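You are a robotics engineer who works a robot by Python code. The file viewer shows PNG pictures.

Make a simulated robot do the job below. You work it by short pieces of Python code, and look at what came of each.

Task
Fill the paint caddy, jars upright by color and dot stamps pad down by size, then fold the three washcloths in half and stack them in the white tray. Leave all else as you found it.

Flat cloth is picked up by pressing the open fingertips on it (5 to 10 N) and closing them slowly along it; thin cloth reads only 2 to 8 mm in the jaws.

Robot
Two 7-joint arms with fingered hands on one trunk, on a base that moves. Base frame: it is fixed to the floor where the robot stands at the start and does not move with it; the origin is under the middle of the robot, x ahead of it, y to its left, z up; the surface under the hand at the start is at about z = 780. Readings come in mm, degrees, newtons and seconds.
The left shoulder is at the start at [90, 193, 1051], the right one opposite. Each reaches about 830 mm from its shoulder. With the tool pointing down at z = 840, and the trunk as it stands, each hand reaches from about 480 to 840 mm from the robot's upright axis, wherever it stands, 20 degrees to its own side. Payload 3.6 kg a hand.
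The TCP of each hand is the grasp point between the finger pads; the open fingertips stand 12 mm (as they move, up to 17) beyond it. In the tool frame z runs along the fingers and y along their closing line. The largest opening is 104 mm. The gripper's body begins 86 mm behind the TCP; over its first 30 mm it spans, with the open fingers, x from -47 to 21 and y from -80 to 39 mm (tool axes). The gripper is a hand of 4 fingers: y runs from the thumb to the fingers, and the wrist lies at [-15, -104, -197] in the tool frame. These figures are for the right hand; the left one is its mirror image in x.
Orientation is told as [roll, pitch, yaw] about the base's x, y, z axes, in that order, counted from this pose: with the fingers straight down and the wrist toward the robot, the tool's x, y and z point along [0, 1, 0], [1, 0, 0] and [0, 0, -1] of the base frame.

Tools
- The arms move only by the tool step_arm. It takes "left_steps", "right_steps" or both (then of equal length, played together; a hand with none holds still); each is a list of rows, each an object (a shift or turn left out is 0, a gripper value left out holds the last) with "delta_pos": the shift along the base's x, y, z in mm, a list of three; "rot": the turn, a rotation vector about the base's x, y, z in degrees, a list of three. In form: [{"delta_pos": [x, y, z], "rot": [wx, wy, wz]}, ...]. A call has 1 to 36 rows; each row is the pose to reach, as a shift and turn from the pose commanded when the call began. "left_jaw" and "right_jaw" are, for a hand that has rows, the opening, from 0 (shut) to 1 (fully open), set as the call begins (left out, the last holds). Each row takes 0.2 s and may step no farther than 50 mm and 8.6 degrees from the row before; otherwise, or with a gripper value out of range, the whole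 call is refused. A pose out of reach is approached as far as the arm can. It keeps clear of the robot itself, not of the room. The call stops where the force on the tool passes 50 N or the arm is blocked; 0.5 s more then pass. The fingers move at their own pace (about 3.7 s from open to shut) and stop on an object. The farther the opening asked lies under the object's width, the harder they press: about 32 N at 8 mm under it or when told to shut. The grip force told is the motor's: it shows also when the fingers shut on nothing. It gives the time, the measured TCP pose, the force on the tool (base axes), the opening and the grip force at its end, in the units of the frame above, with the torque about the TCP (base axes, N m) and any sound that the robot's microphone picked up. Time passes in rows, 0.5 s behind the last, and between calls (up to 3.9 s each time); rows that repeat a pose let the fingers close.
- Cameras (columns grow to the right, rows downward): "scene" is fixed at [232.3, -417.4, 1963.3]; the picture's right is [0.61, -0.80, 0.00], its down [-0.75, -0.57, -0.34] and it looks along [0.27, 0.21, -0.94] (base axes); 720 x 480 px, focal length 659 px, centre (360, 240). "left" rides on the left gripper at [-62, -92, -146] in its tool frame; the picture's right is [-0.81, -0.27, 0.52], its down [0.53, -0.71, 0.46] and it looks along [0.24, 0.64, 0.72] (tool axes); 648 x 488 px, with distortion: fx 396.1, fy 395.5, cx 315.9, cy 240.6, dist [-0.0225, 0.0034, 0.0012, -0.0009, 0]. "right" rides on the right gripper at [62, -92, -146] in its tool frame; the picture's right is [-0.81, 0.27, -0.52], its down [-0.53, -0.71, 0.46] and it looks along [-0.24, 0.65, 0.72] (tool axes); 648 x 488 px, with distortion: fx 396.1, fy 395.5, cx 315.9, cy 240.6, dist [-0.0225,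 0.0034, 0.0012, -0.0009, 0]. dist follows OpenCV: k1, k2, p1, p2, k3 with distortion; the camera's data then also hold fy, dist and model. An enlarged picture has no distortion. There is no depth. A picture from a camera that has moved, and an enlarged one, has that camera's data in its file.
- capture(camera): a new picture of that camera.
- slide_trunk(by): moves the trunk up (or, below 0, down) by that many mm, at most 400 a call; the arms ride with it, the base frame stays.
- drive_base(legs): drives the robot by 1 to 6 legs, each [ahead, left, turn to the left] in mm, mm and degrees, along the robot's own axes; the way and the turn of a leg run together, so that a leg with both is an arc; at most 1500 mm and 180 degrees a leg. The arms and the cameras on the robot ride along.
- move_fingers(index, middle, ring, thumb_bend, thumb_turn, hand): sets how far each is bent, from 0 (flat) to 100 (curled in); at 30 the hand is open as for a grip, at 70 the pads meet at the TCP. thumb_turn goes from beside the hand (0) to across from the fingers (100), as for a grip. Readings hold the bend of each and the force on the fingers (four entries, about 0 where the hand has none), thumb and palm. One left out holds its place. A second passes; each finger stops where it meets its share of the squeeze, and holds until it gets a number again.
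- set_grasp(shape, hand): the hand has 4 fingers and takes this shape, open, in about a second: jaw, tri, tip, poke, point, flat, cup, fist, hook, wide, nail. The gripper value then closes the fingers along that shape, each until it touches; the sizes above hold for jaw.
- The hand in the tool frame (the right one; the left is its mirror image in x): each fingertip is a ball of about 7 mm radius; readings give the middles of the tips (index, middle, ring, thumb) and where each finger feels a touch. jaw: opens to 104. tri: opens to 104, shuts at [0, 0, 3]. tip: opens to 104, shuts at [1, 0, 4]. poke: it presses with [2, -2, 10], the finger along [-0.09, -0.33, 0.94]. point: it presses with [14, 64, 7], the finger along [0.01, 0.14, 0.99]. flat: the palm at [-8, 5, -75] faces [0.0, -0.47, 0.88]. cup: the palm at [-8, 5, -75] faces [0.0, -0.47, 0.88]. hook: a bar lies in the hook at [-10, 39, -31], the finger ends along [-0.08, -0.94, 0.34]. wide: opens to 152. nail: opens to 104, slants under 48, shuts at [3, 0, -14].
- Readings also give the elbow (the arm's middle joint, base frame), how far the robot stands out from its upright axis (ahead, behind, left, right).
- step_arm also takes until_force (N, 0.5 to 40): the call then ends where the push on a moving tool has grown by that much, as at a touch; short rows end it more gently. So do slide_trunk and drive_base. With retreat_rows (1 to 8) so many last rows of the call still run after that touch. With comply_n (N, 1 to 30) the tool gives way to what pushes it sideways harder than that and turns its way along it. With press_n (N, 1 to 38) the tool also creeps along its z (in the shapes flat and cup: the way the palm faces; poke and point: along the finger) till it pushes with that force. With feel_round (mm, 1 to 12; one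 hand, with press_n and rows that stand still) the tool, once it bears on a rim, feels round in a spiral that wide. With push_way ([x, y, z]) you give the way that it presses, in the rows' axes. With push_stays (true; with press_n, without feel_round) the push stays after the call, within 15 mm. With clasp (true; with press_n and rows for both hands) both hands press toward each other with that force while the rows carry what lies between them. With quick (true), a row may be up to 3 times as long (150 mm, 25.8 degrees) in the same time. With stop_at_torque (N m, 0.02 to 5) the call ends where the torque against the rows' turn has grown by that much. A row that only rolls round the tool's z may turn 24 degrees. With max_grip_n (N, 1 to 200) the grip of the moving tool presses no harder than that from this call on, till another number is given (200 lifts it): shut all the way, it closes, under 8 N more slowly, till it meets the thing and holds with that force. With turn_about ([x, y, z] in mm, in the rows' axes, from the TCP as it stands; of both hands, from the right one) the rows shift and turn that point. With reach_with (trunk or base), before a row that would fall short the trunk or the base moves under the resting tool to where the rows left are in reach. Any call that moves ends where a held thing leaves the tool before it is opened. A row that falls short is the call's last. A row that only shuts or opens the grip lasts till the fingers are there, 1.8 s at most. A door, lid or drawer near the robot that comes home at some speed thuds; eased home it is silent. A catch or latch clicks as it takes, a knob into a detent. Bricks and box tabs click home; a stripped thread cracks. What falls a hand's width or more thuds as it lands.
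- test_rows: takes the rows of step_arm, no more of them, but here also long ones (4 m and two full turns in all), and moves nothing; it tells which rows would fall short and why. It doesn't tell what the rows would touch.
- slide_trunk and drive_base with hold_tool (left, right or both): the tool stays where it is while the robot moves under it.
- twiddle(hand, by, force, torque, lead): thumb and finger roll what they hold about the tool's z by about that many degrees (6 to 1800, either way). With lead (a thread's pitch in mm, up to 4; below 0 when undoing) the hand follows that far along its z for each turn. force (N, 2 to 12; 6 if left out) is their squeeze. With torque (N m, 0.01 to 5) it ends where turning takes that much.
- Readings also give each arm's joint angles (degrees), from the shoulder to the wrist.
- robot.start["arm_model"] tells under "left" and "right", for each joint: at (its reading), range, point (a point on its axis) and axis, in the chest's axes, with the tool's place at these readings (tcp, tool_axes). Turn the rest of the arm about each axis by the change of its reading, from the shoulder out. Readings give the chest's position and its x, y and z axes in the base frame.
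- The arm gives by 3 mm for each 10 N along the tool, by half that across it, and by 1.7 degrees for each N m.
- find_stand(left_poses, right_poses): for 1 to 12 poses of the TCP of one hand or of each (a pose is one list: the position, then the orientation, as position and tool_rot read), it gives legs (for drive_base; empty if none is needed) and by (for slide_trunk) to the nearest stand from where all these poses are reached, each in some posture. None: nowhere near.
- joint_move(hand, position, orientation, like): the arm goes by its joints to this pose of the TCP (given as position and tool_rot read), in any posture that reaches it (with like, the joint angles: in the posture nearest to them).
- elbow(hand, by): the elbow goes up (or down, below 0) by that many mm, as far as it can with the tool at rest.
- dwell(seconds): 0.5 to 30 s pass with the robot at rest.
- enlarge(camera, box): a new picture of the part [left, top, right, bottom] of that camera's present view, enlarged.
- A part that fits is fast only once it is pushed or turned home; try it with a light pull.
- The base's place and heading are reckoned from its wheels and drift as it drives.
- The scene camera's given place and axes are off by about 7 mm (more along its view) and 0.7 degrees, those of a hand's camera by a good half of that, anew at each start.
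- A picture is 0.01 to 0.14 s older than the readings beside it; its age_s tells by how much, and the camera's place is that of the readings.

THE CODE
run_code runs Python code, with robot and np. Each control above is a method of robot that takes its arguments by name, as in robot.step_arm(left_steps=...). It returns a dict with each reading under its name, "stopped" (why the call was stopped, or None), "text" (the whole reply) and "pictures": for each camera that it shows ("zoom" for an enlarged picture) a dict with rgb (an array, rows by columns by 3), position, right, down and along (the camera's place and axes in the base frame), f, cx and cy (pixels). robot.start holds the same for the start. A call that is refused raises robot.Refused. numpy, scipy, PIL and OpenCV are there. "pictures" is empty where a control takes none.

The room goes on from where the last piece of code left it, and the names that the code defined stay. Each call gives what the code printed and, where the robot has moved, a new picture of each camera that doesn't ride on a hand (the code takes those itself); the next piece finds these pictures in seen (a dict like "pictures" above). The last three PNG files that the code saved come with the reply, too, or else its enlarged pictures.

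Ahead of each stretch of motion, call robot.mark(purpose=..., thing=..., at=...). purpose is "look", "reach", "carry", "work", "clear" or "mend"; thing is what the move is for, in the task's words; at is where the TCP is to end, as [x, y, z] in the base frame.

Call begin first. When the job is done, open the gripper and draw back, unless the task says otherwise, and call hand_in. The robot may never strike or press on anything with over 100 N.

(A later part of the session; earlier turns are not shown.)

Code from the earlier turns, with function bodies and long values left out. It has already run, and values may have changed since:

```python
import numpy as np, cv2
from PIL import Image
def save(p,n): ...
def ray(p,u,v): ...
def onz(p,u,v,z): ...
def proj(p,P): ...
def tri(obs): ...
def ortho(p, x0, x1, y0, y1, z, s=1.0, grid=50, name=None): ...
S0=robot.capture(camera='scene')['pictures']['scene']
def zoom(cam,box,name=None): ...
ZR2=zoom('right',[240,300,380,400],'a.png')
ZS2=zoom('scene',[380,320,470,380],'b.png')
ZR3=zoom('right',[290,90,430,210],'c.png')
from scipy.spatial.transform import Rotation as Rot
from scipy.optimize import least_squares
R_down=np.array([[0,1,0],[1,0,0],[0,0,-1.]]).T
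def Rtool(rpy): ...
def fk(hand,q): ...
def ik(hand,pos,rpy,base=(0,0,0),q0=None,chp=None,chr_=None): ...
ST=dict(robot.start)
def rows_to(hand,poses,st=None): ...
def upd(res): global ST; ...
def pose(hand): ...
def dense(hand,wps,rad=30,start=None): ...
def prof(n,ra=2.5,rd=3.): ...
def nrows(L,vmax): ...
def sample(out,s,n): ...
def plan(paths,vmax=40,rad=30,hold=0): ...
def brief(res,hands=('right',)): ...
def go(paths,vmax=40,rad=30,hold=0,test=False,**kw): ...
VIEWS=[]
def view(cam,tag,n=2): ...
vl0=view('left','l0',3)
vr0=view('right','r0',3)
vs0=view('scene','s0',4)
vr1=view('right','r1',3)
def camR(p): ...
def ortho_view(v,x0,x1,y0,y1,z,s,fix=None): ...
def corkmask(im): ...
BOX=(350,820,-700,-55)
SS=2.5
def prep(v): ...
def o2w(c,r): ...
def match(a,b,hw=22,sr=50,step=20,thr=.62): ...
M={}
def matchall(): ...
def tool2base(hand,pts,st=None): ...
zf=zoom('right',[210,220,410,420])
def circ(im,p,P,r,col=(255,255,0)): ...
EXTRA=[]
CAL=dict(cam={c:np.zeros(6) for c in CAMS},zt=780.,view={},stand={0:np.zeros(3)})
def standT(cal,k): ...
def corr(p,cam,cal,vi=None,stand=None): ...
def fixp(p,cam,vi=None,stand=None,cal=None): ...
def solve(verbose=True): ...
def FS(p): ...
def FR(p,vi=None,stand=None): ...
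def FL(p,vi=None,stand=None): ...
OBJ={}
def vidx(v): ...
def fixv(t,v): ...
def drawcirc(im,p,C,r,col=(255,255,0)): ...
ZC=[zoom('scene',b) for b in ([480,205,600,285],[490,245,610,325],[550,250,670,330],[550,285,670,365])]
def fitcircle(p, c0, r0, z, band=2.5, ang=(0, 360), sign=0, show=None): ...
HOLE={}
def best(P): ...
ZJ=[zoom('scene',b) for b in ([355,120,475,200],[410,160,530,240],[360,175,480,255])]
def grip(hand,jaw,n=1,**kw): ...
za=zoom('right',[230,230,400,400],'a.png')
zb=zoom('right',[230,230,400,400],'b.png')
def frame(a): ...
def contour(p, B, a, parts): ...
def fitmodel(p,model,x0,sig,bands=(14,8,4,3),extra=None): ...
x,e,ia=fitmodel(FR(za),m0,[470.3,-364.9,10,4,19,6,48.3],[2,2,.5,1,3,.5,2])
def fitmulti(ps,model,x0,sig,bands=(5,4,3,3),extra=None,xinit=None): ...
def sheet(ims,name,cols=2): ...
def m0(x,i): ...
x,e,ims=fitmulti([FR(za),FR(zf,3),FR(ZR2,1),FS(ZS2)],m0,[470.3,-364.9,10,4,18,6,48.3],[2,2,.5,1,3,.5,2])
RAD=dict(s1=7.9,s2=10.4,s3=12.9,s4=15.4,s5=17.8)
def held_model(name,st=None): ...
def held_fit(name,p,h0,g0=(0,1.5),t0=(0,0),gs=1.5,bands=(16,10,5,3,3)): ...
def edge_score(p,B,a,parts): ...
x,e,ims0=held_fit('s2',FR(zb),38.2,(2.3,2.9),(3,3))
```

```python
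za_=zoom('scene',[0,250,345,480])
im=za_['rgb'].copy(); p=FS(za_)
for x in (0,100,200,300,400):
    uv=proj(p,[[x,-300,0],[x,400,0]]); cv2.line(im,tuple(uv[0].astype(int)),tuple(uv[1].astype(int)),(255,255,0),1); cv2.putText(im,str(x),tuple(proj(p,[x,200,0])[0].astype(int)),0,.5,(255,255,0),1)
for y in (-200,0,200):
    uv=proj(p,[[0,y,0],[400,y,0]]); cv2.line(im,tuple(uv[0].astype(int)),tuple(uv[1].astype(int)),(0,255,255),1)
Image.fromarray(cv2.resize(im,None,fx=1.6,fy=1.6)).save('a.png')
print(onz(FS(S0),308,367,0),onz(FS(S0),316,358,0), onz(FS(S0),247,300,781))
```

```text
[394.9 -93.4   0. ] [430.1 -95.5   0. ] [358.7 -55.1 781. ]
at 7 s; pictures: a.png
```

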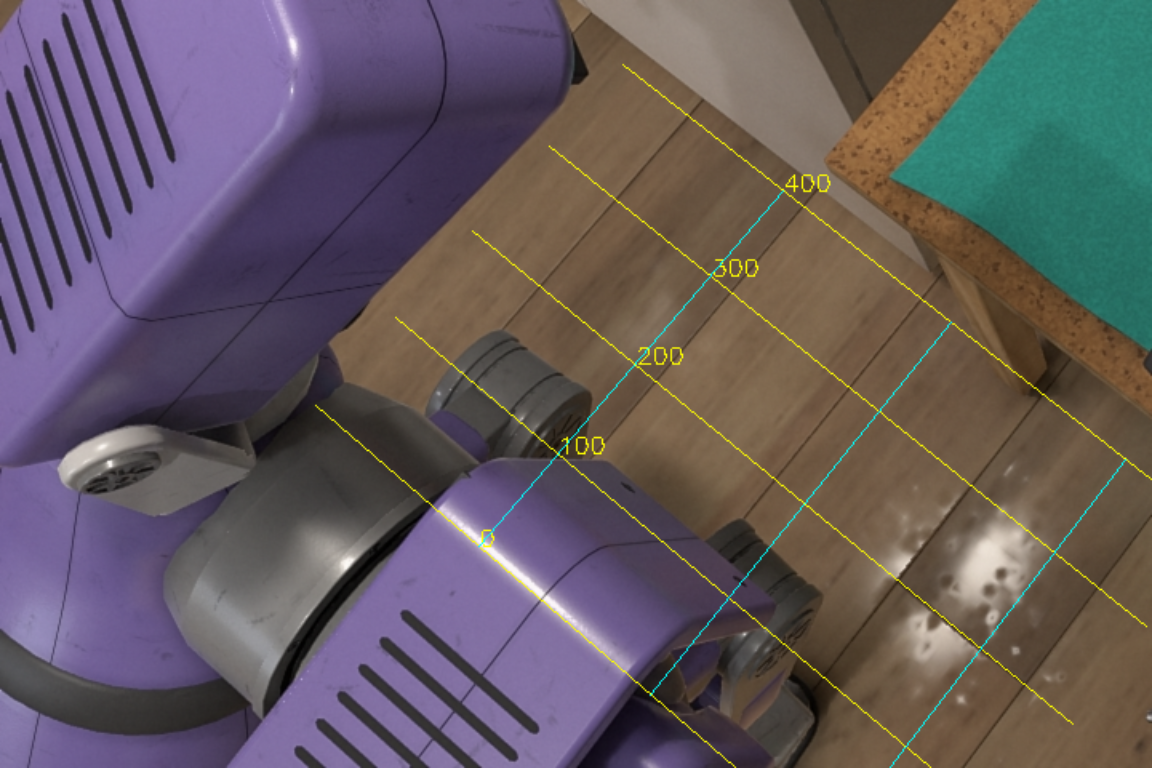

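```python
res=go({'right':[[469,-364.5,870,0,0,0],[590,-262,885,0,0,0]]},vmax=40,rad=35)
vr2=view('right','r2',3); prep(vr2)
res=upd(robot.drive_base(legs=[[100,-200,0]])); print(res['text'])
STAND=1
vr3=view('right','r3',3); prep(vr3); vl3=view('left','l3',3); prep(vl3)
matchall(); solve()
save(vr3['full'],'a.png'); save(vl3['full'],'b.png')
zb=zoom('right',[230,230,400,400])
x,e,ims0=held_fit('s2',FR(zb),38.2,(2.3,2.9),(3,3)); print(np.round(x,2),e); Image.fromarray(ims0[0]).save('c.png')
```

```text
t=9.0 right [589.6, -261.9, 884.8] [0.1, 0.1, -0.1] F [-0.2, -0.2, 0.5] open 2.4 grip 7.3 ff [7.6, 2.0, 0.1, 0.1, 6.4, 0.0] stopped None
  > right_touch: [[6.7, 7.6, 4.4], [-2.7, 2.8, 2.8], -, [0.8, -2.7, 3.2]]
time_s: 11.8
left_position: [541.3, 129.0, 1019.8]
left_tool_rot: [0.0, -0.1, -30.1]
left_ft_force: [0.3, -0.1, 0.2]
left_wrist_torque: [0.01, 0.05, -0.02]
left_opening: 103.6
left_grip_force: 0.0
left_shape: jaw
left_bend: [30.0, 30.0, 30.0, 30.0, 97.0]
left_finger forces: [0.1, 0.0, 0.0, 0.0, 0.1, 0.0]
left_fingertips: [[-5.6, 58.1, 3.0], [11.2, 59.3, 3.6], [28.4, 60.1, -0.6], [-0.4, -59.3, 3.1]]
left_joint angles: [132.8, 86.7, -64.5, 114.6, 104.3, -82.4, 1.8]
left_elbow: [234.0, 302.0, 1069.0]
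right_position: [690.2, -463.0, 885.0]
right_tool_rot: [0.1, 0.0, -0.2]
right_ft_force: [-0.3, 0.1, 0.2]
right_wrist_torque: [-0.02, -0.02, -0.01]
right_opening: 2.4
right_grip_force: 7.4
right_shape: tri
right_bend: [66.0, 71.0, 100.0, 68.0, 100.0]
right_finger forces: [7.6, 1.6, 0.0, 0.0, 6.5, 0.0]
right_fingertips: [[9.9, 11.2, 4.1], [-9.2, 2.7, 3.0], [-25.1, -4.9, -66.1], [-0.1, -9.2, 1.9]]
right_touch: [[6.6, 7.1, 3.9], [-3.8, 2.9, 2.6], -, [2.2, -2.9, 2.7]]
right_joint angles: [87.7, 48.8, -31.9, 106.8, 49.3, -91.9, 33.5]
right_elbow: [378.0, -618.0, 938.0]
trunk travel left (down, up): [-279.0, 258.0]
robot x, y, heading: [100.2, -206.3, -0.0]
stands out: [640.0, 290.0, 570.0, 500.0]
chest position: [175.0, -200.6, 1061.9]
chest axes: [[0.816, -0.0008, -0.578], [0.0011, 1.0, 0.0002], [0.578, -0.0008, 0.816]]
l0 r2 155 [-3.3  6.4] [1.1 0.7]
l0 r3 7 [-1.6  8.1] [0.1 0.2]
l0 l3 250 [ 2.5 -2.2] [1.5 0.8]
r0 r2 155 [ 0.7 -0.9] [0.4 0.4]
r0 r3 8 [2.6 9. ] [9.  8.1]
r0 l3 157 [ 6.9 -9.6] [2.2 0.6]
s0 r2 290 [ 8.3 12.5] [1.5 4.1]
s0 r3 166 [10.4 10.4] [3.6 5.4]
s0 l3 275 [13.9  4.9] [1.6 2. ]
r1 r2 95 [-0.6 -1.6] [0.2 0.2]
r1 r3 25 [-1.   0.1] [4. 7.]
r1 l3 92 [  5.8 -10.1] [2.5 0.8]
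l1 r2 49 [-4.8 11.2] [0.9 0.6]
l1 l3 158 [1.2 1.8] [2.8 2.8]
r2 r3 53 [1.4 0.5] [0.4 2.2]
r2 l3 153 [ 6.1 -8.6] [2.7 1.3]
r3 l3 9 [  4.9 -10.6] [0.4 0.3]
scene [0.46, -0.0, -0.2, -1.92, -1.79, 1.84] sd [0.07, 0.09, 0.09, 2.25, 1.58, 2.22]
left [-0.03, -0.12, 0.16, 0.58, 1.54, 2.05] sd [0.07, 0.07, 0.08, 1.26, 0.76, 1.66]
right [0.13, 0.5, 0.17, -0.86, 0.87, 5.73] sd [0.06, 0.06, 0.08, 0.58, 0.61, 1.9]
zt 780.2959210650589 1.4923397250432389 stands {0: [0.0, 0.0, 0.0], 1: [-3.24, 0.73, -0.12]} rms 0.49433008068007595
[ 3.1  2.1  4.1  3.4 38.2] 0.2873426225602826
at 12 s; pictures: scene, a.png, b.png, c.png
```

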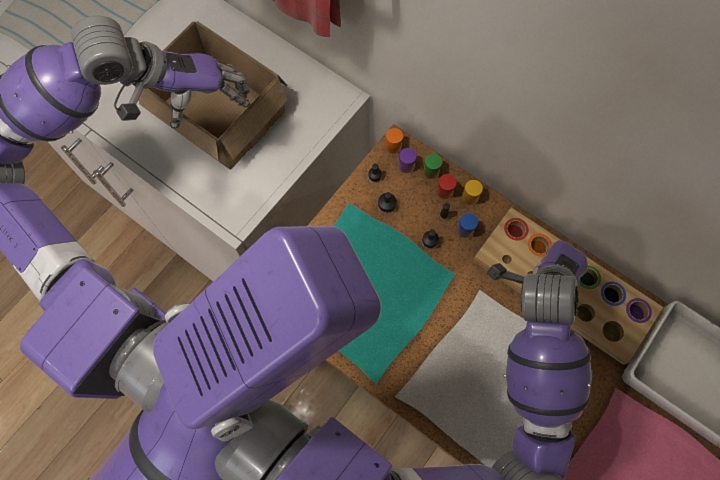

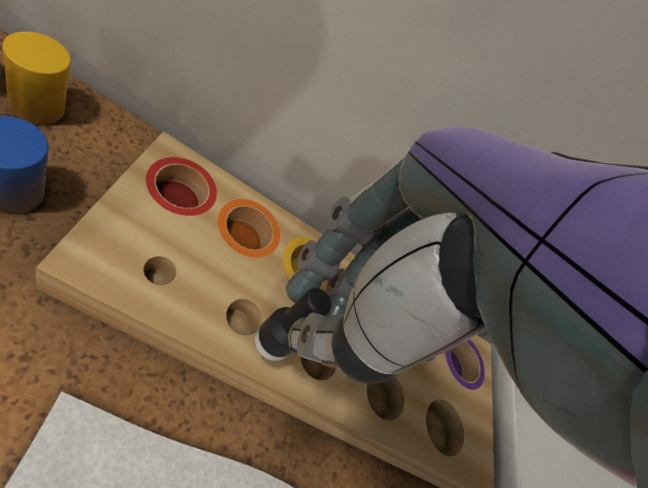

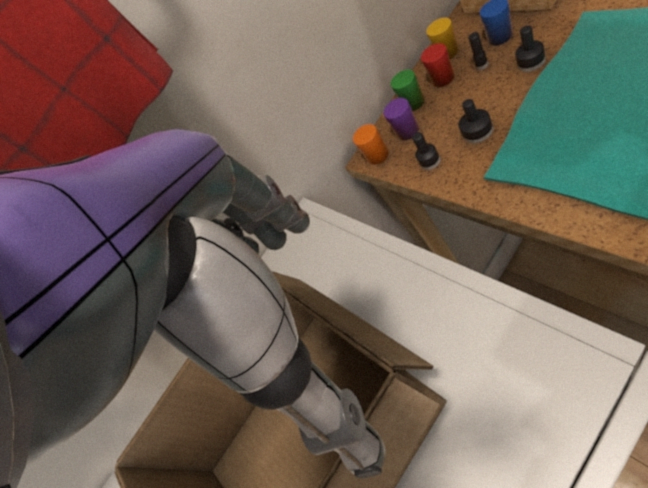

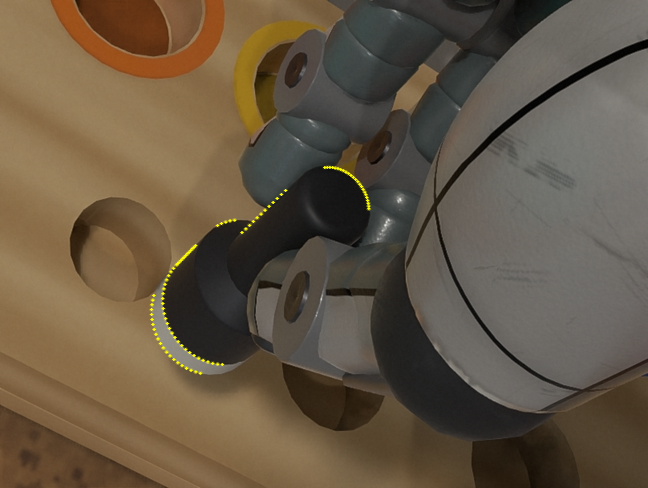

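```python
def maskcaddy(v):
    r1=int((BOX[1]-660)*SS); c0=int((BOX[3]+330)*SS); v['m'][:r1,c0:]=0
for v in VIEWS: maskcaddy(v)
_prep=prep
def prep(v): _prep(v); maskcaddy(v)
for k,m in M.items():
    if len(m): M[k]=m[~((m[:,0]>650)&(m[:,1]<-322))]
HR=dict(red=22.96,orange=22.96,yellow=22.96,green=22.96,blue=22.96,purple=22.96,s1=8.93,s2=11.41,s3=13.88,s4=16.34,s5=18.8)
HOBS={k:[] for k in HR}   # (view index, direction in camera frame)
def besttile(v,P):
    d=[np.max(np.abs(proj(fixv(t,v),P)[0]-np.array(t['rgb'].shape[1::-1])/2)/np.array(t['rgb'].shape[1::-1])*2) for t in v['tiles']]; return v['tiles'][int(np.argmin(d))]
def addhole(k,vi,pic,band=2.0,z=811):
    v=VIEWS[vi]; p=fixp(pic,v['cam'],vi,v['stand']); C,r_,e=fitcircle(p,HOLE[k],HR[k],z,band)
    print(v['tag'],k,C,round(r_,2),round(e,3))
    if e<.15 and abs(r_-HR[k])<.35: HOBS[k].append((vi,(C-p['position'])@camR(p),r_))
def zoom_at(cam,P,size,stand=None):
    full=robot.capture(camera=cam)['pictures'][cam]; uv=proj(fixp(full,cam,None,stand),P)[0]; H,W=full['rgb'].shape[:2]
    w=size;h=size*H/W; l=np.clip(uv[0]-w/2,0,W-w); t=np.clip(uv[1]-h/2,0,H-h)
    return zoom(cam,[int(l),int(t),int(l+w),int(t+h)])
solve()
for k in HR: 
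    b=best(HOLE[k]); addhole(k,2,ZC[b])
addhole('red',1,ZR3,3)
for k in ('red','s1'): addhole(k,3,besttile(vr1,HOLE[k]),3)
for k in ('red','orange','s1','s2','s5'): addhole(k,vidx(vr3),zoom_at('right',HOLE[k],140,1),3)
def tri_hole(k,cal):
    A=np.zeros((3,3));b=np.zeros(3);L=[]
    for vi,d,r_ in HOBS[k]:
        v=VIEWS[vi]; R,t=corr(v['full'],v['cam'],cal,vi,v['stand']); w=R@d; w/=np.linalg.norm(w); Mx=np.eye(3)-np.outer(w,w); A+=Mx;b+=Mx@t;L.append((Mx,t,np.linalg.norm(d)/r_))
    X=np.linalg.solve(A,b); return X,L
def ex_holes(cal):
    r=[];Z=[]
    for k in HR:
        if len(HOBS[k])<2: continue
        X,L=tri_hole(k,cal); Z.append(X[2]); r+=[Mx@(X-t)/.15 for Mx,t,_ in L]
    r.append((np.array(Z)-np.mean(Z))/.3); return np.concatenate(r)
EXTRA[:]=[ex_holes]; solve()
for k in HR:
    if len(HOBS[k])>1: X,L=tri_hole(k,CAL); print(k,X,[round(np.linalg.norm(Mx@(X-t)),2) for Mx,t,_ in L],[round(np.linalg.norm(X-t)/q,2) for _,t,q in L])
```

```text
scene [0.5, -0.04, -0.2, -1.27, -0.81, 0.43] sd [0.07, 0.1, 0.09, 2.33, 1.6, 2.2]
left [-0.04, -0.12, 0.16, 0.32, 1.84, 1.38] sd [0.07, 0.07, 0.08, 1.26, 0.76, 1.64]
right [0.16, 0.52, 0.16, -0.87, 1.07, 5.33] sd [0.06, 0.06, 0.08, 0.59, 0.61, 1.89]
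zt 780.2536677556227 1.4825810927439165 stands {0: [0.0, 0.0, 0.0], 1: [-3.24, 0.6, -0.13]} rms 0.26470351611107124
s0 red [ 767.4 -376.3  811. ] 23.0 0.047
s0 orange [ 767.7 -428.2  811. ] 23.01 0.04
s0 yellow [ 768. -480.  811.] 23.01 0.05
s0 green [ 768.2 -531.9  811. ] 23.0 0.046
s0 blue [ 768.5 -583.7  811. ] 22.98 0.036
s0 purple [ 768.8 -635.6  811. ] 23.0 0.042
s0 s1 [ 706.6 -394.6  811. ] 8.95 0.035
s0 s2 [ 706.9 -450.5  811. ] 11.42 0.029
s0 s3 [ 707.1 -506.3  811. ] 13.9 0.034
s0 s4 [ 707.4 -562.1  811. ] 16.36 0.036
s0 s5 [ 707.7 -618.   811. ] 18.82 0.038
r0 red [ 766.9 -375.9  811. ] 22.98 0.057
r1 red [ 766.7 -376.1  811. ] 22.99 0.062
r1 s1 [ 705.5 -394.2  811. ] 8.93 0.051
r3 red [ 767.3 -376.3  811. ] 23.03 0.025
r3 orange [ 767.5 -428.1  811. ] 23.04 0.029
r3 s1 [ 706.5 -394.6  811. ] 8.95 0.02
r3 s2 [ 706.8 -450.3  811. ] 11.45 0.03
r3 s5 [ 707.7 -617.2  811. ] 18.8 0.029
scene [0.5, -0.02, -0.2, -1.73, -0.93, 0.47] sd [0.07, 0.09, 0.09, 2.27, 1.59, 2.2]
left [-0.04, -0.13, 0.15, 0.41, 1.85, 1.47] sd [0.07, 0.07, 0.08, 1.26, 0.76, 1.64]
right [0.16, 0.52, 0.16, -0.88, 1.07, 5.43] sd [0.06, 0.06, 0.08, 0.59, 0.61, 1.89]
zt 780.1578893975611 1.4796351507791217 stands {0: [0.0, 0.0, 0.0], 1: [-3.24, 0.6, -0.13]} rms 0.26475762259856006
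red [ 767.8 -376.3  810.4] [np.float64(0.04), np.float64(0.06), np.float64(0.01), np.float64(0.01)] [np.float64(23.01), np.float64(23.03), np.float64(23.06), np.float64(23.09)]
orange [ 768.1 -428.2  810.4] [np.float64(0.01), np.float64(0.01)] [np.float64(23.02), np.float64(23.1)]
s1 [ 707.1 -394.6  810. ] [np.float64(0.02), np.float64(0.01), np.float64(0.02)] [np.float64(8.95), np.float64(8.97), np.float64(8.99)]
s2 [ 707.3 -450.5  810.1] [np.float64(0.01), np.float64(0.01)] [np.float64(11.43), np.float64(11.49)]
s5 [ 708.2 -618.2  810.1] [np.float64(0.01), np.float64(0.01)] [np.float64(18.84), np.float64(18.88)]
at 12 s; pictures: 140_zoom.png, 142_zoom.png, 144_zoom.png
```

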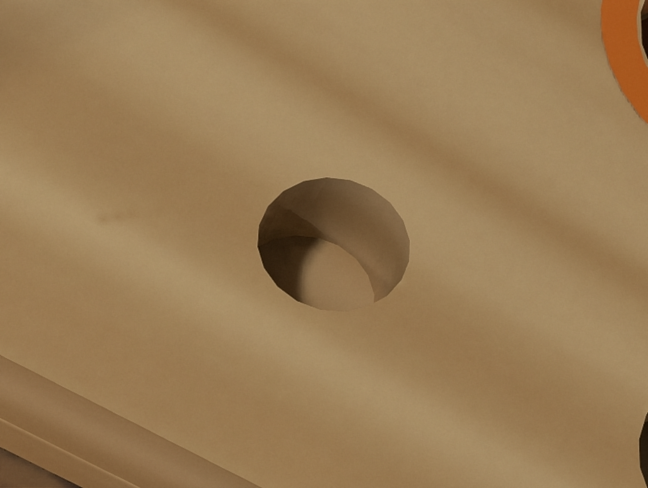

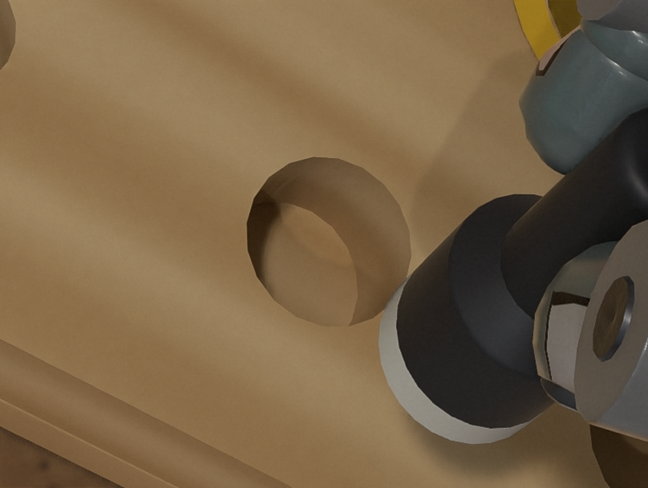

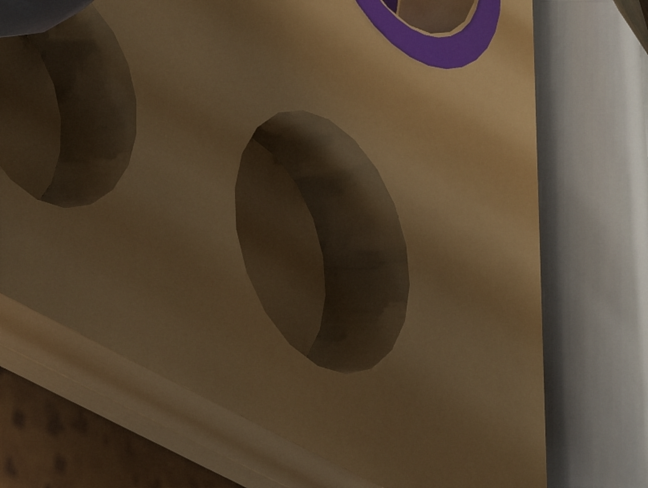

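```python
ZT=780.15; ZCAD=810.1
def w2t(P,stand=None):
    R,t=standT(CAL,STAND if stand is None else stand); return R.T@(np.array(P,float)-t)
for k in HR:
    vi,d,_=HOBS[k][0]; R,t=corr(VIEWS[vi]['full'],'scene',CAL); w=R@d; z=ZCAD+(0.3 if k[0]!='s' else 0); HOLE[k]=t+w*(z-t[2])/w[2]
HT={k:w2t(v) for k,v in HOLE.items()}; print(HT)
def rpy_of(R): return Rot.from_matrix(R@R_down.T).as_euler('xyz',degrees=True)
def place_pose(x,target,yaw,gain=1.):
    gx,gy,tx,ty,h=x; a=np.array([np.tan(np.radians(tx)),np.tan(np.radians(ty)),-1]); a/=np.linalg.norm(a)
    Bt=np.array([gx,gy,3.5])-a*h; R0_=Rtool([0,0,yaw]); aw=R0_@a
    ax=np.cross(aw,[0,0,1]); R=Rot.from_rotvec(ax/max(np.linalg.norm(ax),1e-9)*np.arcsin(np.linalg.norm(ax))*gain).as_matrix()@R0_
    return np.r_[np.array(target)-R@Bt,rpy_of(R)]
x,e,_=held_fit('s2',FR(zb),39.05,(2.8,2.2),(4,3)); print(np.round(x,2),e)
PP=place_pose(x,HT['s2']+[0,0,5],0); print(PP)
res=go({'right':[PP+[0,0,12,0,0,0],PP]},vmax=20,rad=10)
def check(name,x,ang=(-75,60),show='a.png'):
    zb=zoom('right',[215,240,375,400]); p=FR(zb)
    x2,e,ims=fitmulti([p],held_model(name),x,[1,1,4,4,.2],(6,4,3,3)); B,a,_=held_model(name)(x2)
    return x2,B,a,p,ims[0],e
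x,B,a,p,im,e=check('s2',x); print(np.round(x,2),e,'bottom',B,'lean',np.degrees(a[:2]))
drawcirc(im,p,HT['s2'],HR['s2'],(0,255,255)); drawcirc(im,p,HT['s1'],HR['s1'],(0,255,255))
print(fitcircle(FR(zoom_at('right',HOLE['s1'],140,1)),HT['s1'],8.95,ZCAD),HT['s1'])
Image.fromarray(im).save('a.png')
```

```text
{'red': array([ 771.1, -376.5,  810.4]), 'orange': array([ 771.5, -428.4,  810.4]), 'yellow': array([ 771.9, -480.4,  810.4]), 'green': array([ 772.2, -532.2,  810.4]), 'blue': array([ 772.7, -584.1,  810.4]), 'purple': array([ 773. , -636. ,  810.4]), 's1': array([ 710.4, -395. ,  810.1]), 's2': array([ 710.8, -450.9,  810.1]), 's3': array([ 711.2, -506.8,  810.1]), 's4': array([ 711.6, -562.7,  810.1]), 's5': array([ 712. , -618.5,  810.1])}
[ 2.7  2.5  3.9  3.8 39. ] 0.2975585096056103
[ 708.  -453.8  857.2    3.9   -3.8   -0.1]
t=13.0 right [708.2, -453.8, 857.1] [3.8, -3.7, -0.2] F [-0.2, 0.0, -0.2] open 2.1 grip 7.8 ff [6.7, 0.5, 0.0, 0.0, 6.2, 0.0] stopped None
  > right_touch: [[7.2, 6.7, 3.9], [-2.8, 4.4, 4.5], -, [1.9, -4.2, 2.5]]
[ 3.   1.7  2.3  1.1 39. ] 0.30414545282047384 bottom [ 711.9 -449.5  815. ] lean [-2.6 -1.5]
(array([ 710.4, -394.9,  810.1]), np.float64(8.989772513126775), np.float64(0.0266906315052077)) [ 710.4 -395.   810.1]
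at 13 s; pictures: scene, a.png
```

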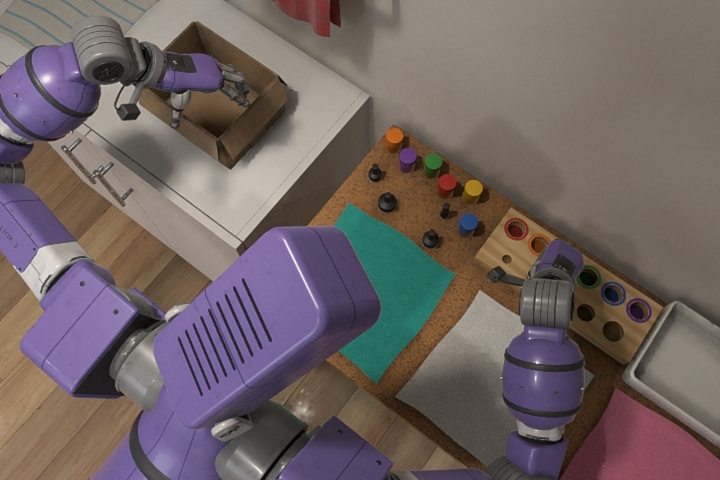

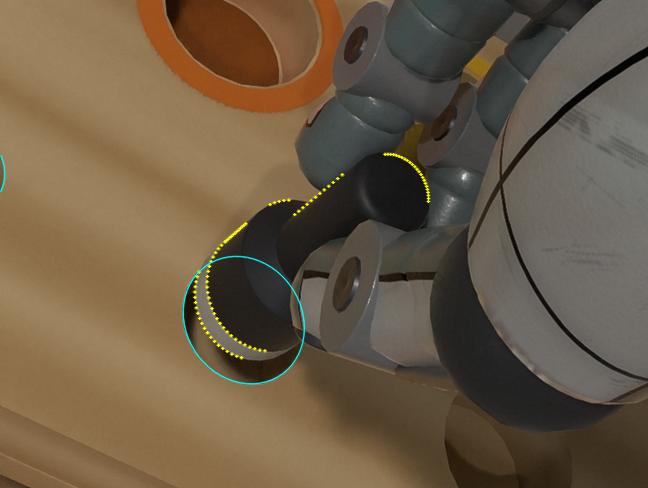

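```python
def insert(name,x,yaw,depth,force=4,gain=1.,hov=2.0):
    P1=place_pose(x,HT[name]+[0,0,hov],yaw,gain); n=int(np.ceil((depth+hov+1.5)/4.5))
    pp=[P1]+[P1-[0,0,(depth+hov+1.5)*(i+1)/n,0,0,0] for i in range(n)]
    res=upd(robot.step_arm(right_steps=rows_to('right',pp),until_force=force)); brief(res)
    B,a,_=held_model(name)(x); print('bottom',B,'below rim',round(ZCAD-B[2],1)); return res
# shift sideways first (row 1), then down
res=insert('s2',x,0,15,hov=4,gain=1.)
zb=zoom('right',[215,240,375,400],'a.png')
```

```text
t=14.6 right [708.8, -453.9, 835.8] [2.6, -1.1, 0.3] F [-0.3, 0.1, -0.1] open 2.1 grip 7.0 ff [6.6, 1.1, 0.0, 0.0, 6.5, 0.0] stopped None
  > right_touch: [[6.6, 6.6, 4.6], [-3.0, 3.2, 4.2], -, [2.1, -3.9, 2.7]]
bottom [ 710.5 -450.5  793.5] below rim 16.6
at 15 s; pictures: scene, a.png
```

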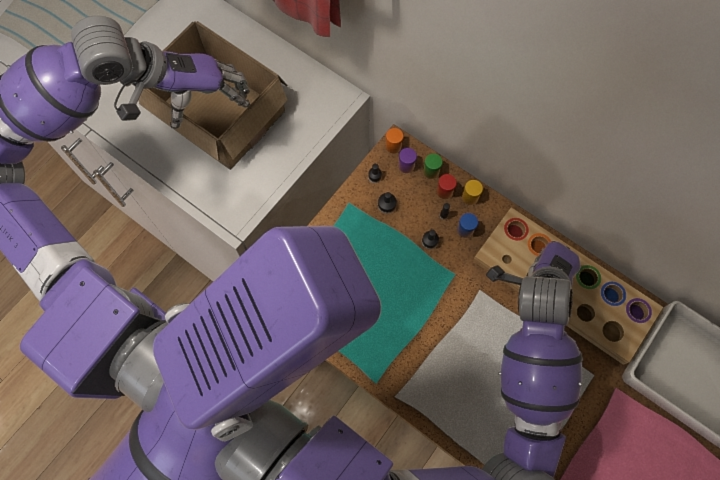

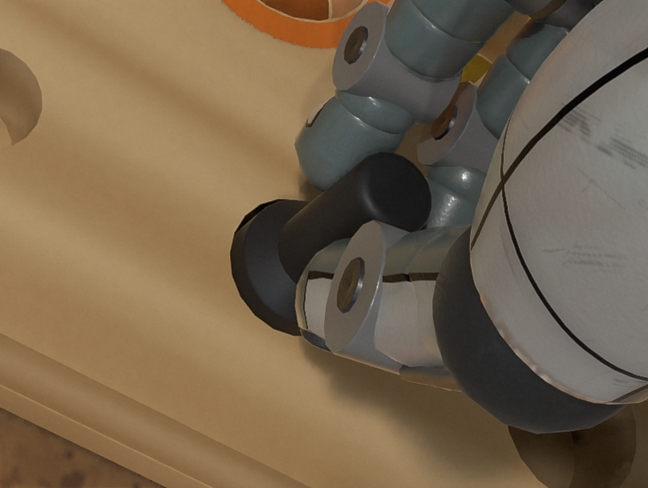

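```python
def depth_of(p,C,r,zs):
    out=[]
    for z in zs: out.append(edge_score(p,np.r_[C[:2],z],np.array([0,0,1.]),[('c',0,r,140,221)]))
    return zs[int(np.argmax(out))],np.round(out,2)
for k,r_ in (('s1',8.95),('s2',11.45),('s3',13.9),('s4',16.4),('s5',18.85),('red',17),('yellow',17),('purple',17)):
    b=best(HOLE[k]); print(k,depth_of(FS(ZC[b]),HOLE[k],r_,np.arange(782,802,.5)))
```

```text
s1 (np.float64(792.0), array([0. , 0. , 0.1, 0.1, 0.1, 0.1, 0.1, 0.1, 0.1, 0.1, 0.1, 0.1, 0.1, 0.1, 0.1, 0.1, 0.1, 0.1, 0.1, 0.2, 0.2, 0.2, 0.1, 0.1, 0.1, 0.1, 0.1, 0.1, 0.1, 0.1,
       0.1, 0.1, 0.1, 0.1, 0. , 0. , 0. , 0. , 0. , 0. ], dtype=float32))
s2 (np.float64(792.0), array([0.1, 0.1, 0.1, 0.1, 0.1, 0.1, 0.1, 0.1, 0.1, 0.1, 0. , 0. , 0. , 0. , 0. , 0. , 0. , 0.1, 0.2, 0.2, 0.3, 0.3, 0.2, 0.1, 0.1, 0. , 0. , 0. , 0.1, 0.1,
       0.1, 0.1, 0.1, 0.1, 0.1, 0.1, 0.1, 0.1, 0.1, 0.1], dtype=float32))
s3 (np.float64(792.0), array([0. , 0. , 0. , 0. , 0. , 0. , 0. , 0. , 0. , 0. , 0.1, 0.1, 0.1, 0.1, 0. , 0. , 0. , 0.1, 0.2, 0.3, 0.3, 0.3, 0.2, 0.1, 0.1, 0. , 0.1, 0.1, 0.1, 0.1,
       0.1, 0.1, 0.1, 0.1, 0.1, 0.1, 0.1, 0.1, 0.1, 0. ], dtype=float32))
s4 (np.float64(792.0), array([0.1, 0.1, 0.1, 0.1, 0.1, 0.1, 0.1, 0.1, 0.1, 0.1, 0.1, 0.1, 0.1, 0.1, 0.1, 0.1, 0.1, 0.1, 0.1, 0.1, 0.1, 0.1, 0.1, 0. , 0. , 0. , 0. , 0. , 0. , 0. ,
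       0. , 0. , 0. , 0. , 0. , 0. , 0. , 0.1, 0.1, 0.1], dtype=float32))
s5 (np.float64(792.0), array([0.1, 0.1, 0.1, 0.1, 0.1, 0.1, 0.1, 0.1, 0.1, 0.1, 0.1, 0.1, 0.1, 0.1, 0.1, 0.1, 0.1, 0.1, 0.1, 0.1, 0.1, 0.1, 0.1, 0.1, 0. , 0. , 0. , 0. , 0. , 0. ,
       0. , 0. , 0. , 0. , 0. , 0.1, 0.1, 0.1, 0.1, 0.1], dtype=float32))
red (np.float64(789.5), array([0.1, 0.1, 0.1, 0.1, 0.1, 0.1, 0.1, 0.1, 0.1, 0.1, 0.1, 0.1, 0.1, 0.2, 0.3, 0.3, 0.3, 0.3, 0.3, 0.2, 0.1, 0.2, 0.2, 0.1, 0.1, 0. , 0. , 0. , 0. , 0. ,
       0. , 0. , 0. , 0. , 0. , 0. , 0. , 0. , 0. , 0. ], dtype=float32))
yellow (np.float64(789.5), array([0.1, 0.1, 0.1, 0.1, 0.1, 0.1, 0.1, 0. , 0. , 0. , 0. , 0.1, 0.1, 0.2, 0.3, 0.3, 0.3, 0.3, 0.3, 0.2, 0.1, 0.1, 0.1, 0.1, 0.1, 0.1, 0. , 0. , 0. , 0. ,
       0. , 0. , 0.1, 0.1, 0.1, 0.1, 0. , 0. , 0. , 0. ], dtype=float32))
purple (np.float64(789.5), array([0. , 0. , 0. , 0. , 0. , 0.1, 0.1, 0.1, 0.1, 0.1, 0.1, 0.1, 0.1, 0.2, 0.3, 0.3, 0.3, 0.3, 0.3, 0.2, 0.2, 0.2, 0.2, 0.1, 0. , 0.1, 0.1, 0.1, 0.1, 0.1,
       0.1, 0.1, 0.1, 0.1, 0.1, 0.1, 0.1, 0.1, 0.1, 0.1], dtype=float32))
at 15 s; pictures: none, as the robot has not moved
```

```python
def mj(x,i):
    bx,by,rb,rl,hl,H=x
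    return np.array([bx,by,ZT]),np.array([0,0,1.]),[('c',0,rb,-70,70),('s',3,28,rb,-1),('s',3,28,rb,1),('s',38,45,rl,-1),('s',38,45,rl,1),('c',H,rl-.3,120,240),('c',hl,rl,-60,60)]
ps=[FR(ZR3,1),fixv(besttile(vr2,[718,-298,805]),vr2),FS(ZJ[1]),fixv(besttile(vr1,[718,-298,805]),vr1)]
x,e,ims=fitmulti(ps,mj,[719,-298.5,16,16.6,36,47],[2,2,.5,.5,3,2],bands=(7,5,4,3,3)); print(np.round(x,2).tolist(),e); sheet(ims,'a.png')
JD=x
for k in ['orange','purple','green','red','yellow','blue']:
    p=FS(ZJ[0] if k in('orange','purple','green') else ZJ[1])
    xx,e,_=fitmulti([p],lambda y,i:mj(np.r_[y,JD[2:]],i),OBJ[k][:2]+[1.5,-.5],[3,3],bands=(8,5,3,3)); OBJ[k]=np.r_[xx,ZT]; print(k,xx,round(e,2))
for k in ['s1','s3','s4','s5']:
    r=RAD[k]; parts=[('c',0,r,-60,60),('c',5.3,r,-70,70),('s',30,42,6.44,-1),('s',30,42,6.44,1),('c',49.5,5.44,130,230)]
    ps=[FS(ZJ[2] if k in('s4','s5') else ZJ[1] if k=='s1' else ZJ[0]),fixv(besttile(vr0,OBJ[k]-[0,0,25]),vr0),fixv(besttile(vl0,OBJ[k]-[0,0,25]),vl0)]
    xx,e,_=fitmulti(ps,lambda y,i:(np.r_[y[:2],ZT],np.array([0,0,1.]),[(q[0],q[1],y[2],*q[3:]) if q[0]=='c' and q[1]<10 else q for q in parts]),np.r_[OBJ[k][:2]+[1.2,-.5],r],[3,3,.5],bands=(6,4,3,3)); OBJ[k]=np.r_[xx[:2],ZT]; print(k,np.round(xx,2).tolist(),round(e,2))
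OT={k:w2t(v) for k,v in OBJ.items()}; print(OT)
```

```text
[719.96, -298.59, 15.81, 16.74, 35.74, 46.48] 0.6235525742260807
orange [781.4 -81.7] 0.59
purple [ 761.7 -128.1] 0.54
green [ 781.8 -174.5] 0.53
red [ 762.2 -221. ] 0.54
yellow [ 782.4 -267.4] 0.65
blue [ 719.9 -298.6] 0.49
s1 [719.31, -248.52, 7.49] 0.53
s3 [704.28, -92.58, 12.73] 0.43
s4 [659.52, -258.11, 15.12] 0.55
s5 [670.86, -147.62, 17.7] 0.59
{'orange': array([784. , -81.9, 780.2]), 'purple': array([ 764.4, -128.4,  780.2]), 'green': array([ 784.6, -174.7,  780.2]), 'red': array([ 765.2, -221.3,  780.2]), 'yellow': array([ 785.4, -267.6,  780.2]), 'blue': array([ 723. , -298.9,  780.2]), 's3': array([706.9, -92.9, 780.2]), 's5': array([ 673.6, -148.1,  780.2]), 's1': array([ 722.3, -248.8,  780.2]), 's4': array([ 662.6, -258.6,  780.2])}
at 15 s; pictures: a.png
```

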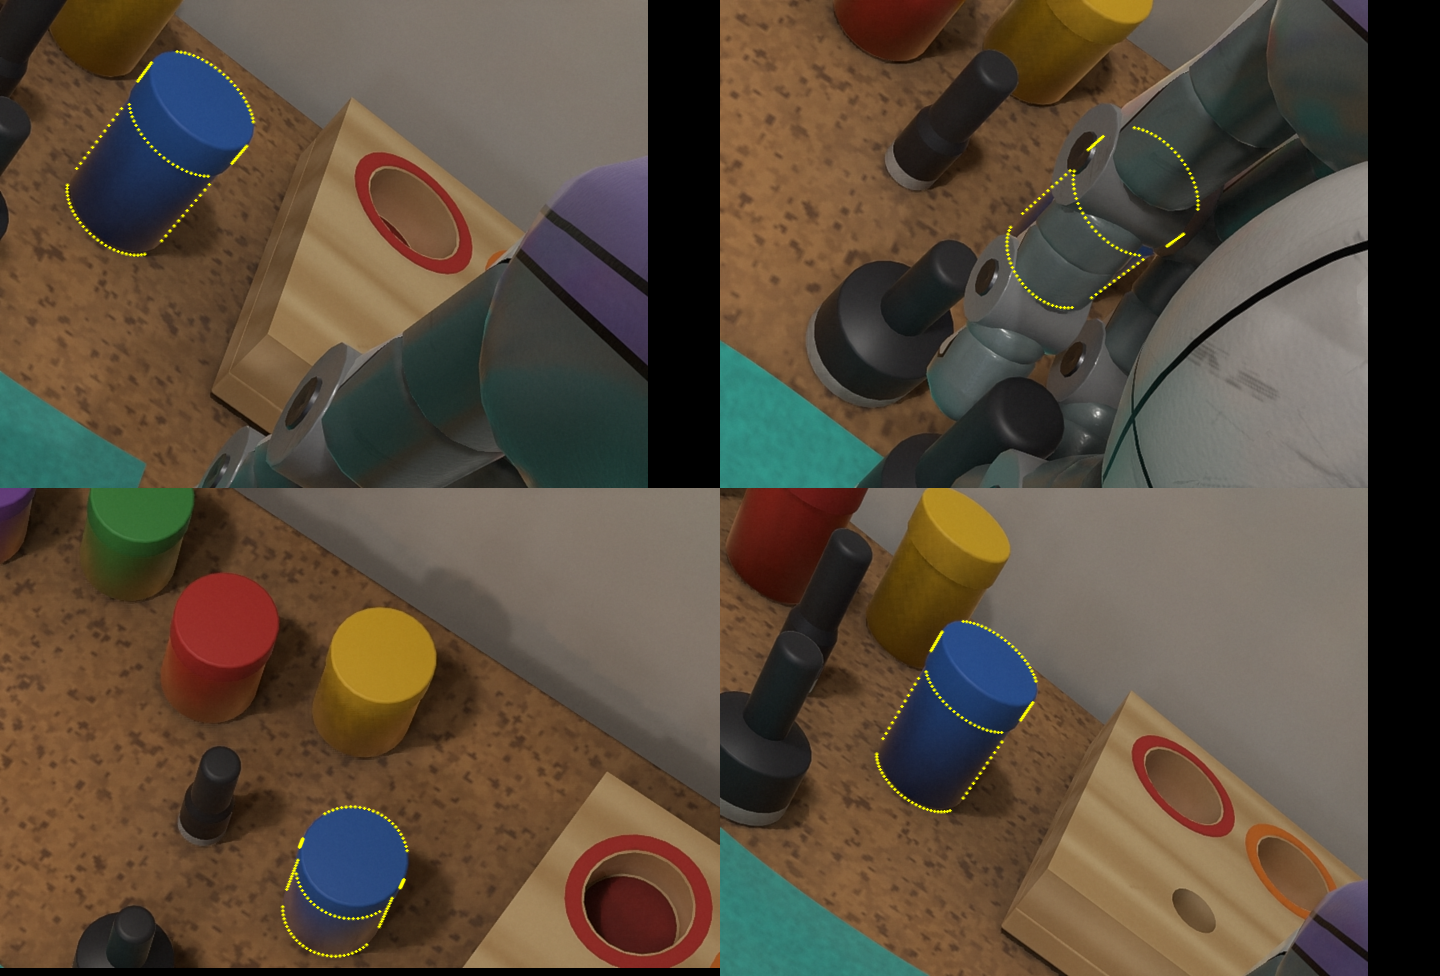

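```python
RAD=dict(s1=7.6,s2=10.3,s3=12.7,s4=15.15,s5=17.7)
JARPARTS=[('c',0,15.75,-80,45),('s',3,22,15.75,-1),('c',46.5,16.4,-150,-60),('c',46.5,16.4,-60,0),('c',35.8,16.7,-90,-15)]
def jawv(mm): return (mm+2)/107
def release_and_go(name,nxt,wps,jaw,drop=0.,wait=2,vmax=42,rad=28,mid=None):
    # let go in place, rise, then follow wps; the fingers go on opening on the way
    p=pose('right'); p[2]-=drop
    o,s=dense('right',wps,rad,start=p); pp=[p]*wait+list(sample(o,s,nrows(s[-1],vmax)))
    robot.mark(purpose='reach',thing=nxt,at=[float(v) for v in wps[-1][:3]])
    res=upd(robot.step_arm(right_steps=rows_to('right',pp),right_jaw=jaw)); brief(res); return res
def letgo(thing,jaw,drop=0.,up=868,wait=2):
    p=pose('right'); p[2]-=drop
    robot.mark(purpose='clear',thing=thing,at=[float(v) for v in p[:3]])
    res=upd(robot.step_arm(right_steps=rows_to('right',[p]),right_jaw=jaw)); brief(res); return res
def grasp_pose(name,yaw,pitch=0.):
    h=39.05 if name in RAD else 40.5; gy=1.5 if name in RAD else .75
    R=Rtool([0,pitch,yaw]); return np.r_[OT[name]+[0,0,h]-R@np.array([0,gy,3.5]),0,pitch,yaw]
G=grasp_pose('blue',0); p=pose('right')
letgo('dot stamp (second smallest)',jawv(24),drop=1.2)
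robot.mark(purpose='reach',thing='blue jar',at=[float(v) for v in G[:3]])
res=go({'right':[np.r_[p[:2],878,0,0,0],np.r_[G[:2],878,G[3:]],G]},vmax=36,rad=24,right_jaw=jawv(44))
za=zoom('right',[200,215,400,400],'a.png')
zl=zoom('left',[400,0,640,180],'b.png')
zs=zoom('scene',[420,180,560,290],'c.png')
xx,e,_=fitmulti([FR(za)],lambda y,i:(np.r_[y,ZT],np.array([0,0,1.]),JARPARTS),OT['blue'][:2],[3,3],bands=(8,5,3,3)); print(xx,e,OT['blue'],ST['right_fingertips'])
```

```text
t=15.2 right [708.9, -453.9, 834.8] [2.6, -1.2, 0.3] F [-0.5, -0.1, 0.0] open 4.2 grip 0.0 ff [0.6, 0.4, 0.0, 0.1, 0.3, 0.0] stopped None
  > right_touch: [[6.2, 8.3, 4.4], [-2.9, 4.0, 4.7], -, [1.4, -3.4, 2.9]]
t=17.6 right [722.1, -298.6, 824.1] [-0.1, 0.0, -0.2] F [-0.1, 0.1, -0.1] open 44.1 grip 0.0 ff [0.0, 0.0, 0.1, 0.1, 0.1, 0.0] stopped None
[ 722.7 -298.5] 0.7657361792212687 [ 723.  -298.9  780.2] [[8.7, 29.5, 4.1], [-9.2, 29.9, 3.4], [-24.7, -6.7, -56.2], [0.0, -30.3, 2.7]]
at 18 s; pictures: scene, a.png, b.png, c.png
```

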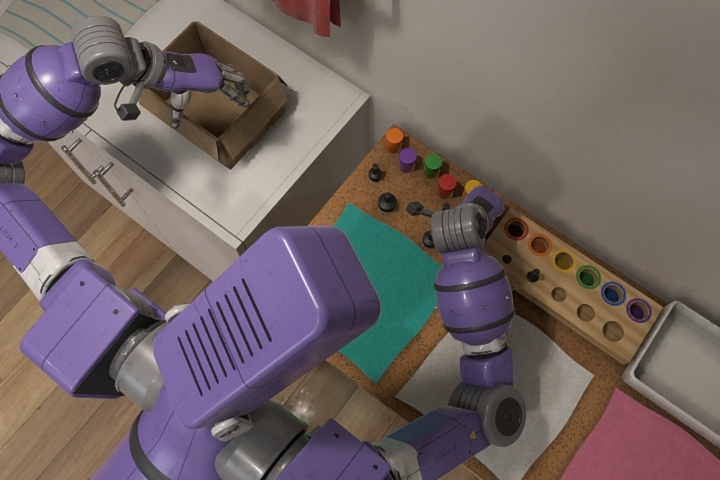

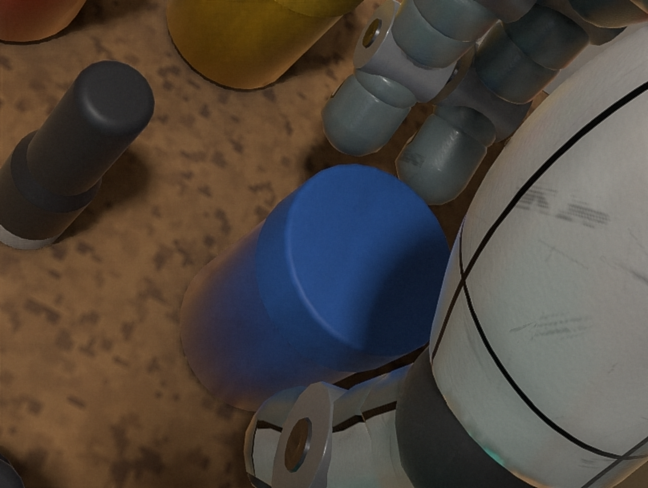

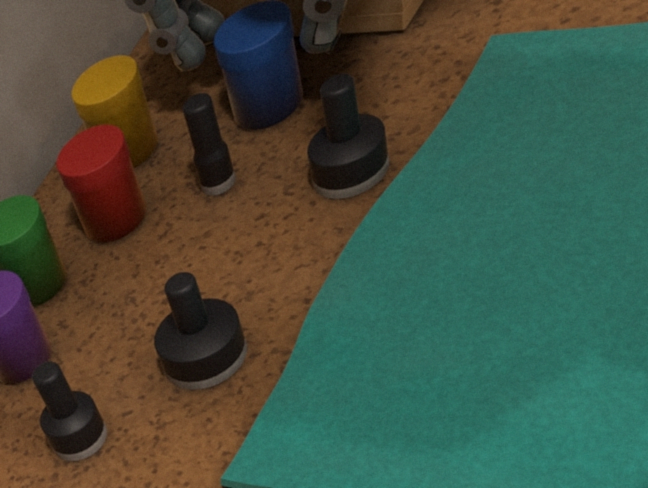

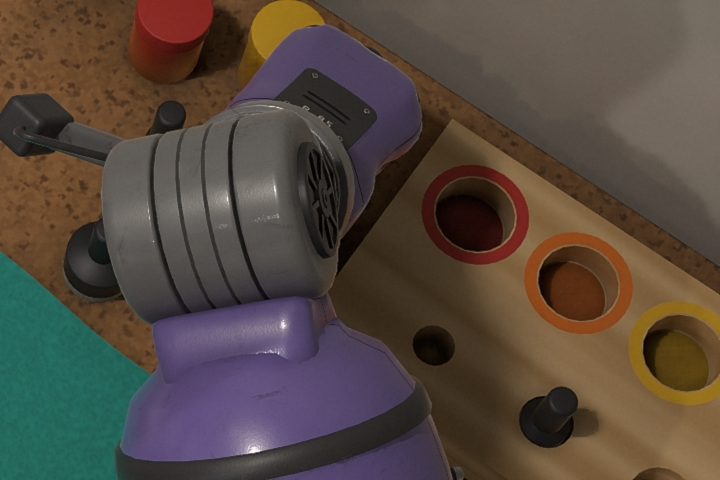

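```python
def wall_ortho(v,xw,y0,y1,z0,z1,s=2):
    H=int((z1-z0)*s);W=int((y1-y0)*s); Z,Y=np.meshgrid(z1-(np.arange(H)+.5)/s,y1-(np.arange(W)+.5)/s,indexing='ij'); PP=np.stack([np.full(Z.size,xw),Y.ravel(),Z.ravel()],1)
    im=np.zeros((H,W,3),np.uint8)
    for t in v['tiles']:
        p=fixv(t,v); uv=proj(p,PP).reshape(H,W,2).astype(np.float32)-.5; h,w=t['rgb'].shape[:2]
        m=(uv[...,0]>=-.5)&(uv[...,0]<=w-.5)&(uv[...,1]>=-.5)&(uv[...,1]<=h-.5)
        if m.any(): im[m]=cv2.remap(t['rgb'],uv[...,0],uv[...,1],cv2.INTER_LINEAR,borderMode=cv2.BORDER_REPLICATE)[m]
    return im
ims=[np.clip((wall_ortho(v,835,-420,0,740,900,1.6).astype(float)-50)*2.5,0,255).astype(np.uint8) for v in (vs0,vr0,vl0,vr1)]
sheet(ims,'a.png')
zk=zoom('right',[280,130,460,290],'b.png')
zl=zoom('left',[440,0,548,80],'c.png')
```

```text
at 18 s; pictures: a.png, b.png, c.png
```

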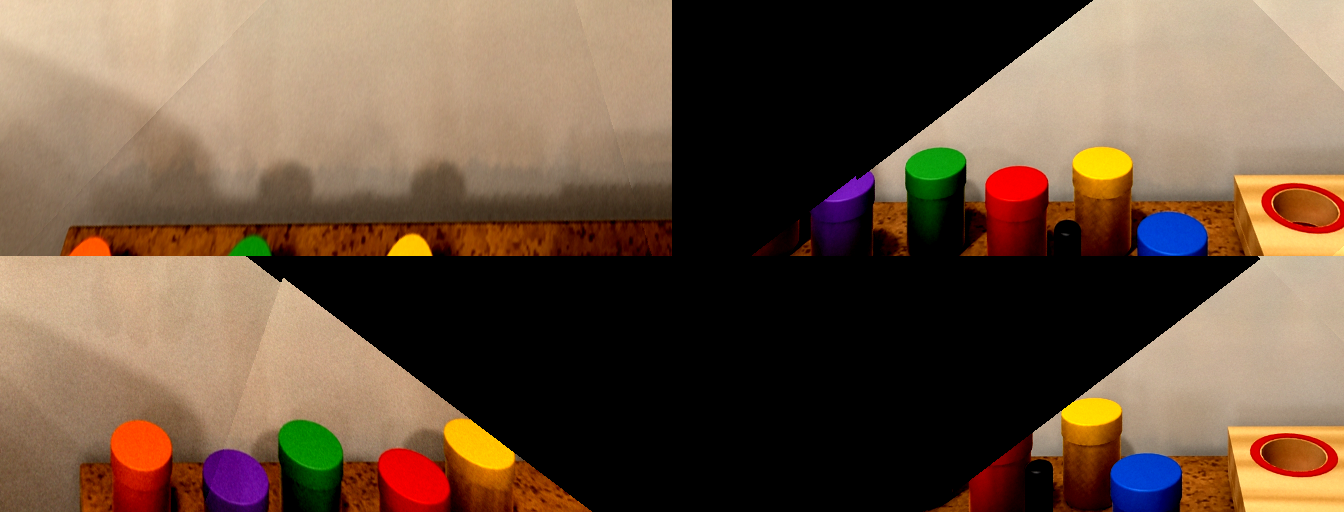

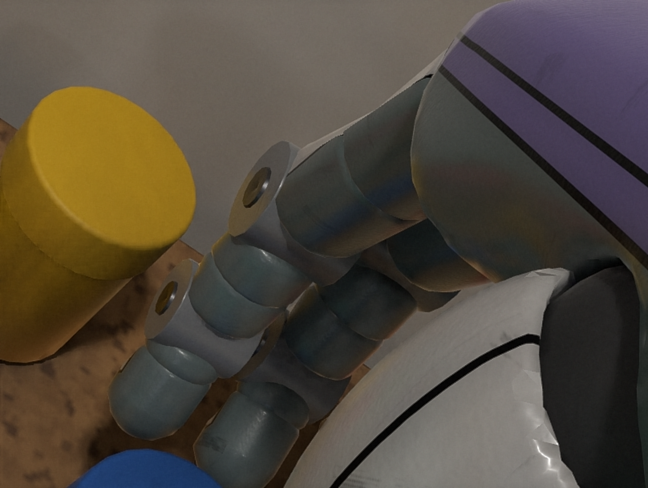

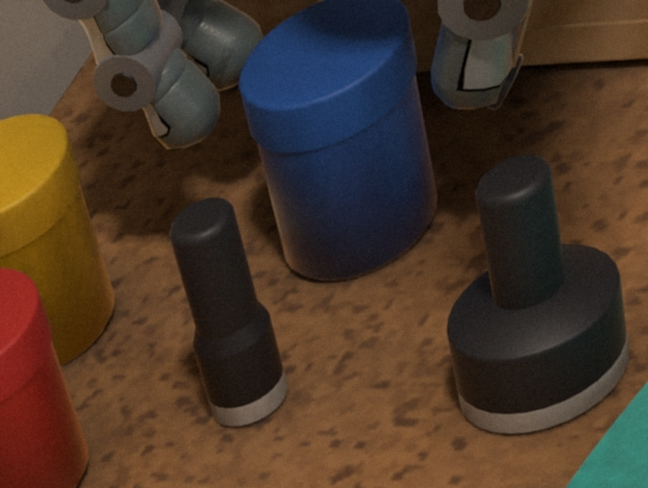

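```python
def base2tool(hand,P): return (np.array(P)-np.array(ST[hand+'_position']))@Rtool(ST[hand+'_tool_rot'])
X,r_=tri([(FR(zk),167,297),(FL(zl),122,85)]); print('DIP',base2tool('right',X),r_)
for uv in ((257,187),(294,143)):
    o,d=ray(FR(zk),*uv); yy=X[1]; Pp=o+d*(yy-o[1])/d[1]; print('PIP',base2tool('right',Pp))
robot.mark(purpose='reach',thing='blue jar',at=[float(v) for v in G[:3]])
res=grip('right',jawv(28.5),max_grip_n=12); print(res['right_fingertips'])
def measure(name,x0=None,show='a.png'):
    zb=zoom('right',[205,225,395,400]); p=FR(zb)
    h=H0[name]
    if x0 is None: x,e,ims=held_fit(name,p,h,(0,1.5) if name in RAD else (0,.75),bands=(10,6,4,3,3))
    else: x,e,ims=fitmulti([p],held_model(name),x0,[1.5,1.5,5,5,.2],(8,5,3,3))
    B,a,_=held_model(name)(x); print(name,'held',np.round(x,2),'err',round(e,2),'bottom',B,'lean',np.degrees(a[:2]))
    return x,ims[0],p
H0={'blue':ST['right_position'][2]-3.5-ZT}
x,im,p=measure('blue'); Image.fromarray(im).save('a.png')
```

```text
DIP [ 17.1  35.6 -11.3] [array([ 1.5, -2.4]), array([1.7, 1.1])]
PIP [ 17.1  44.4 -31.7]
PIP [ 17.1  47.5 -39.8]
t=18.7 right [722.0, -298.9, 824.1] [-0.1, 0.0, -0.2] F [-0.1, -0.1, 0.1] open 30.1 grip 7.9 ff [3.3, 2.1, 0.0, 0.1, 5.7, 0.0] stopped None
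  > right_touch: [[7.3, 16.4, 4.0], [-7.2, 16.5, 3.0], -, [-0.4, -15.1, 2.6]]
[[8.9, 21.1, 4.9], [-9.1, 21.1, 3.6], [-24.9, -6.8, -57.9], [-0.8, -21.2, 2.1]]
blue held [-0.1  1.2  0.5  0.4 40.6] err 0.68 bottom [ 722.9 -299.4  780. ] lean [0.4 0.6]
at 19 s; pictures: scene, a.png
```

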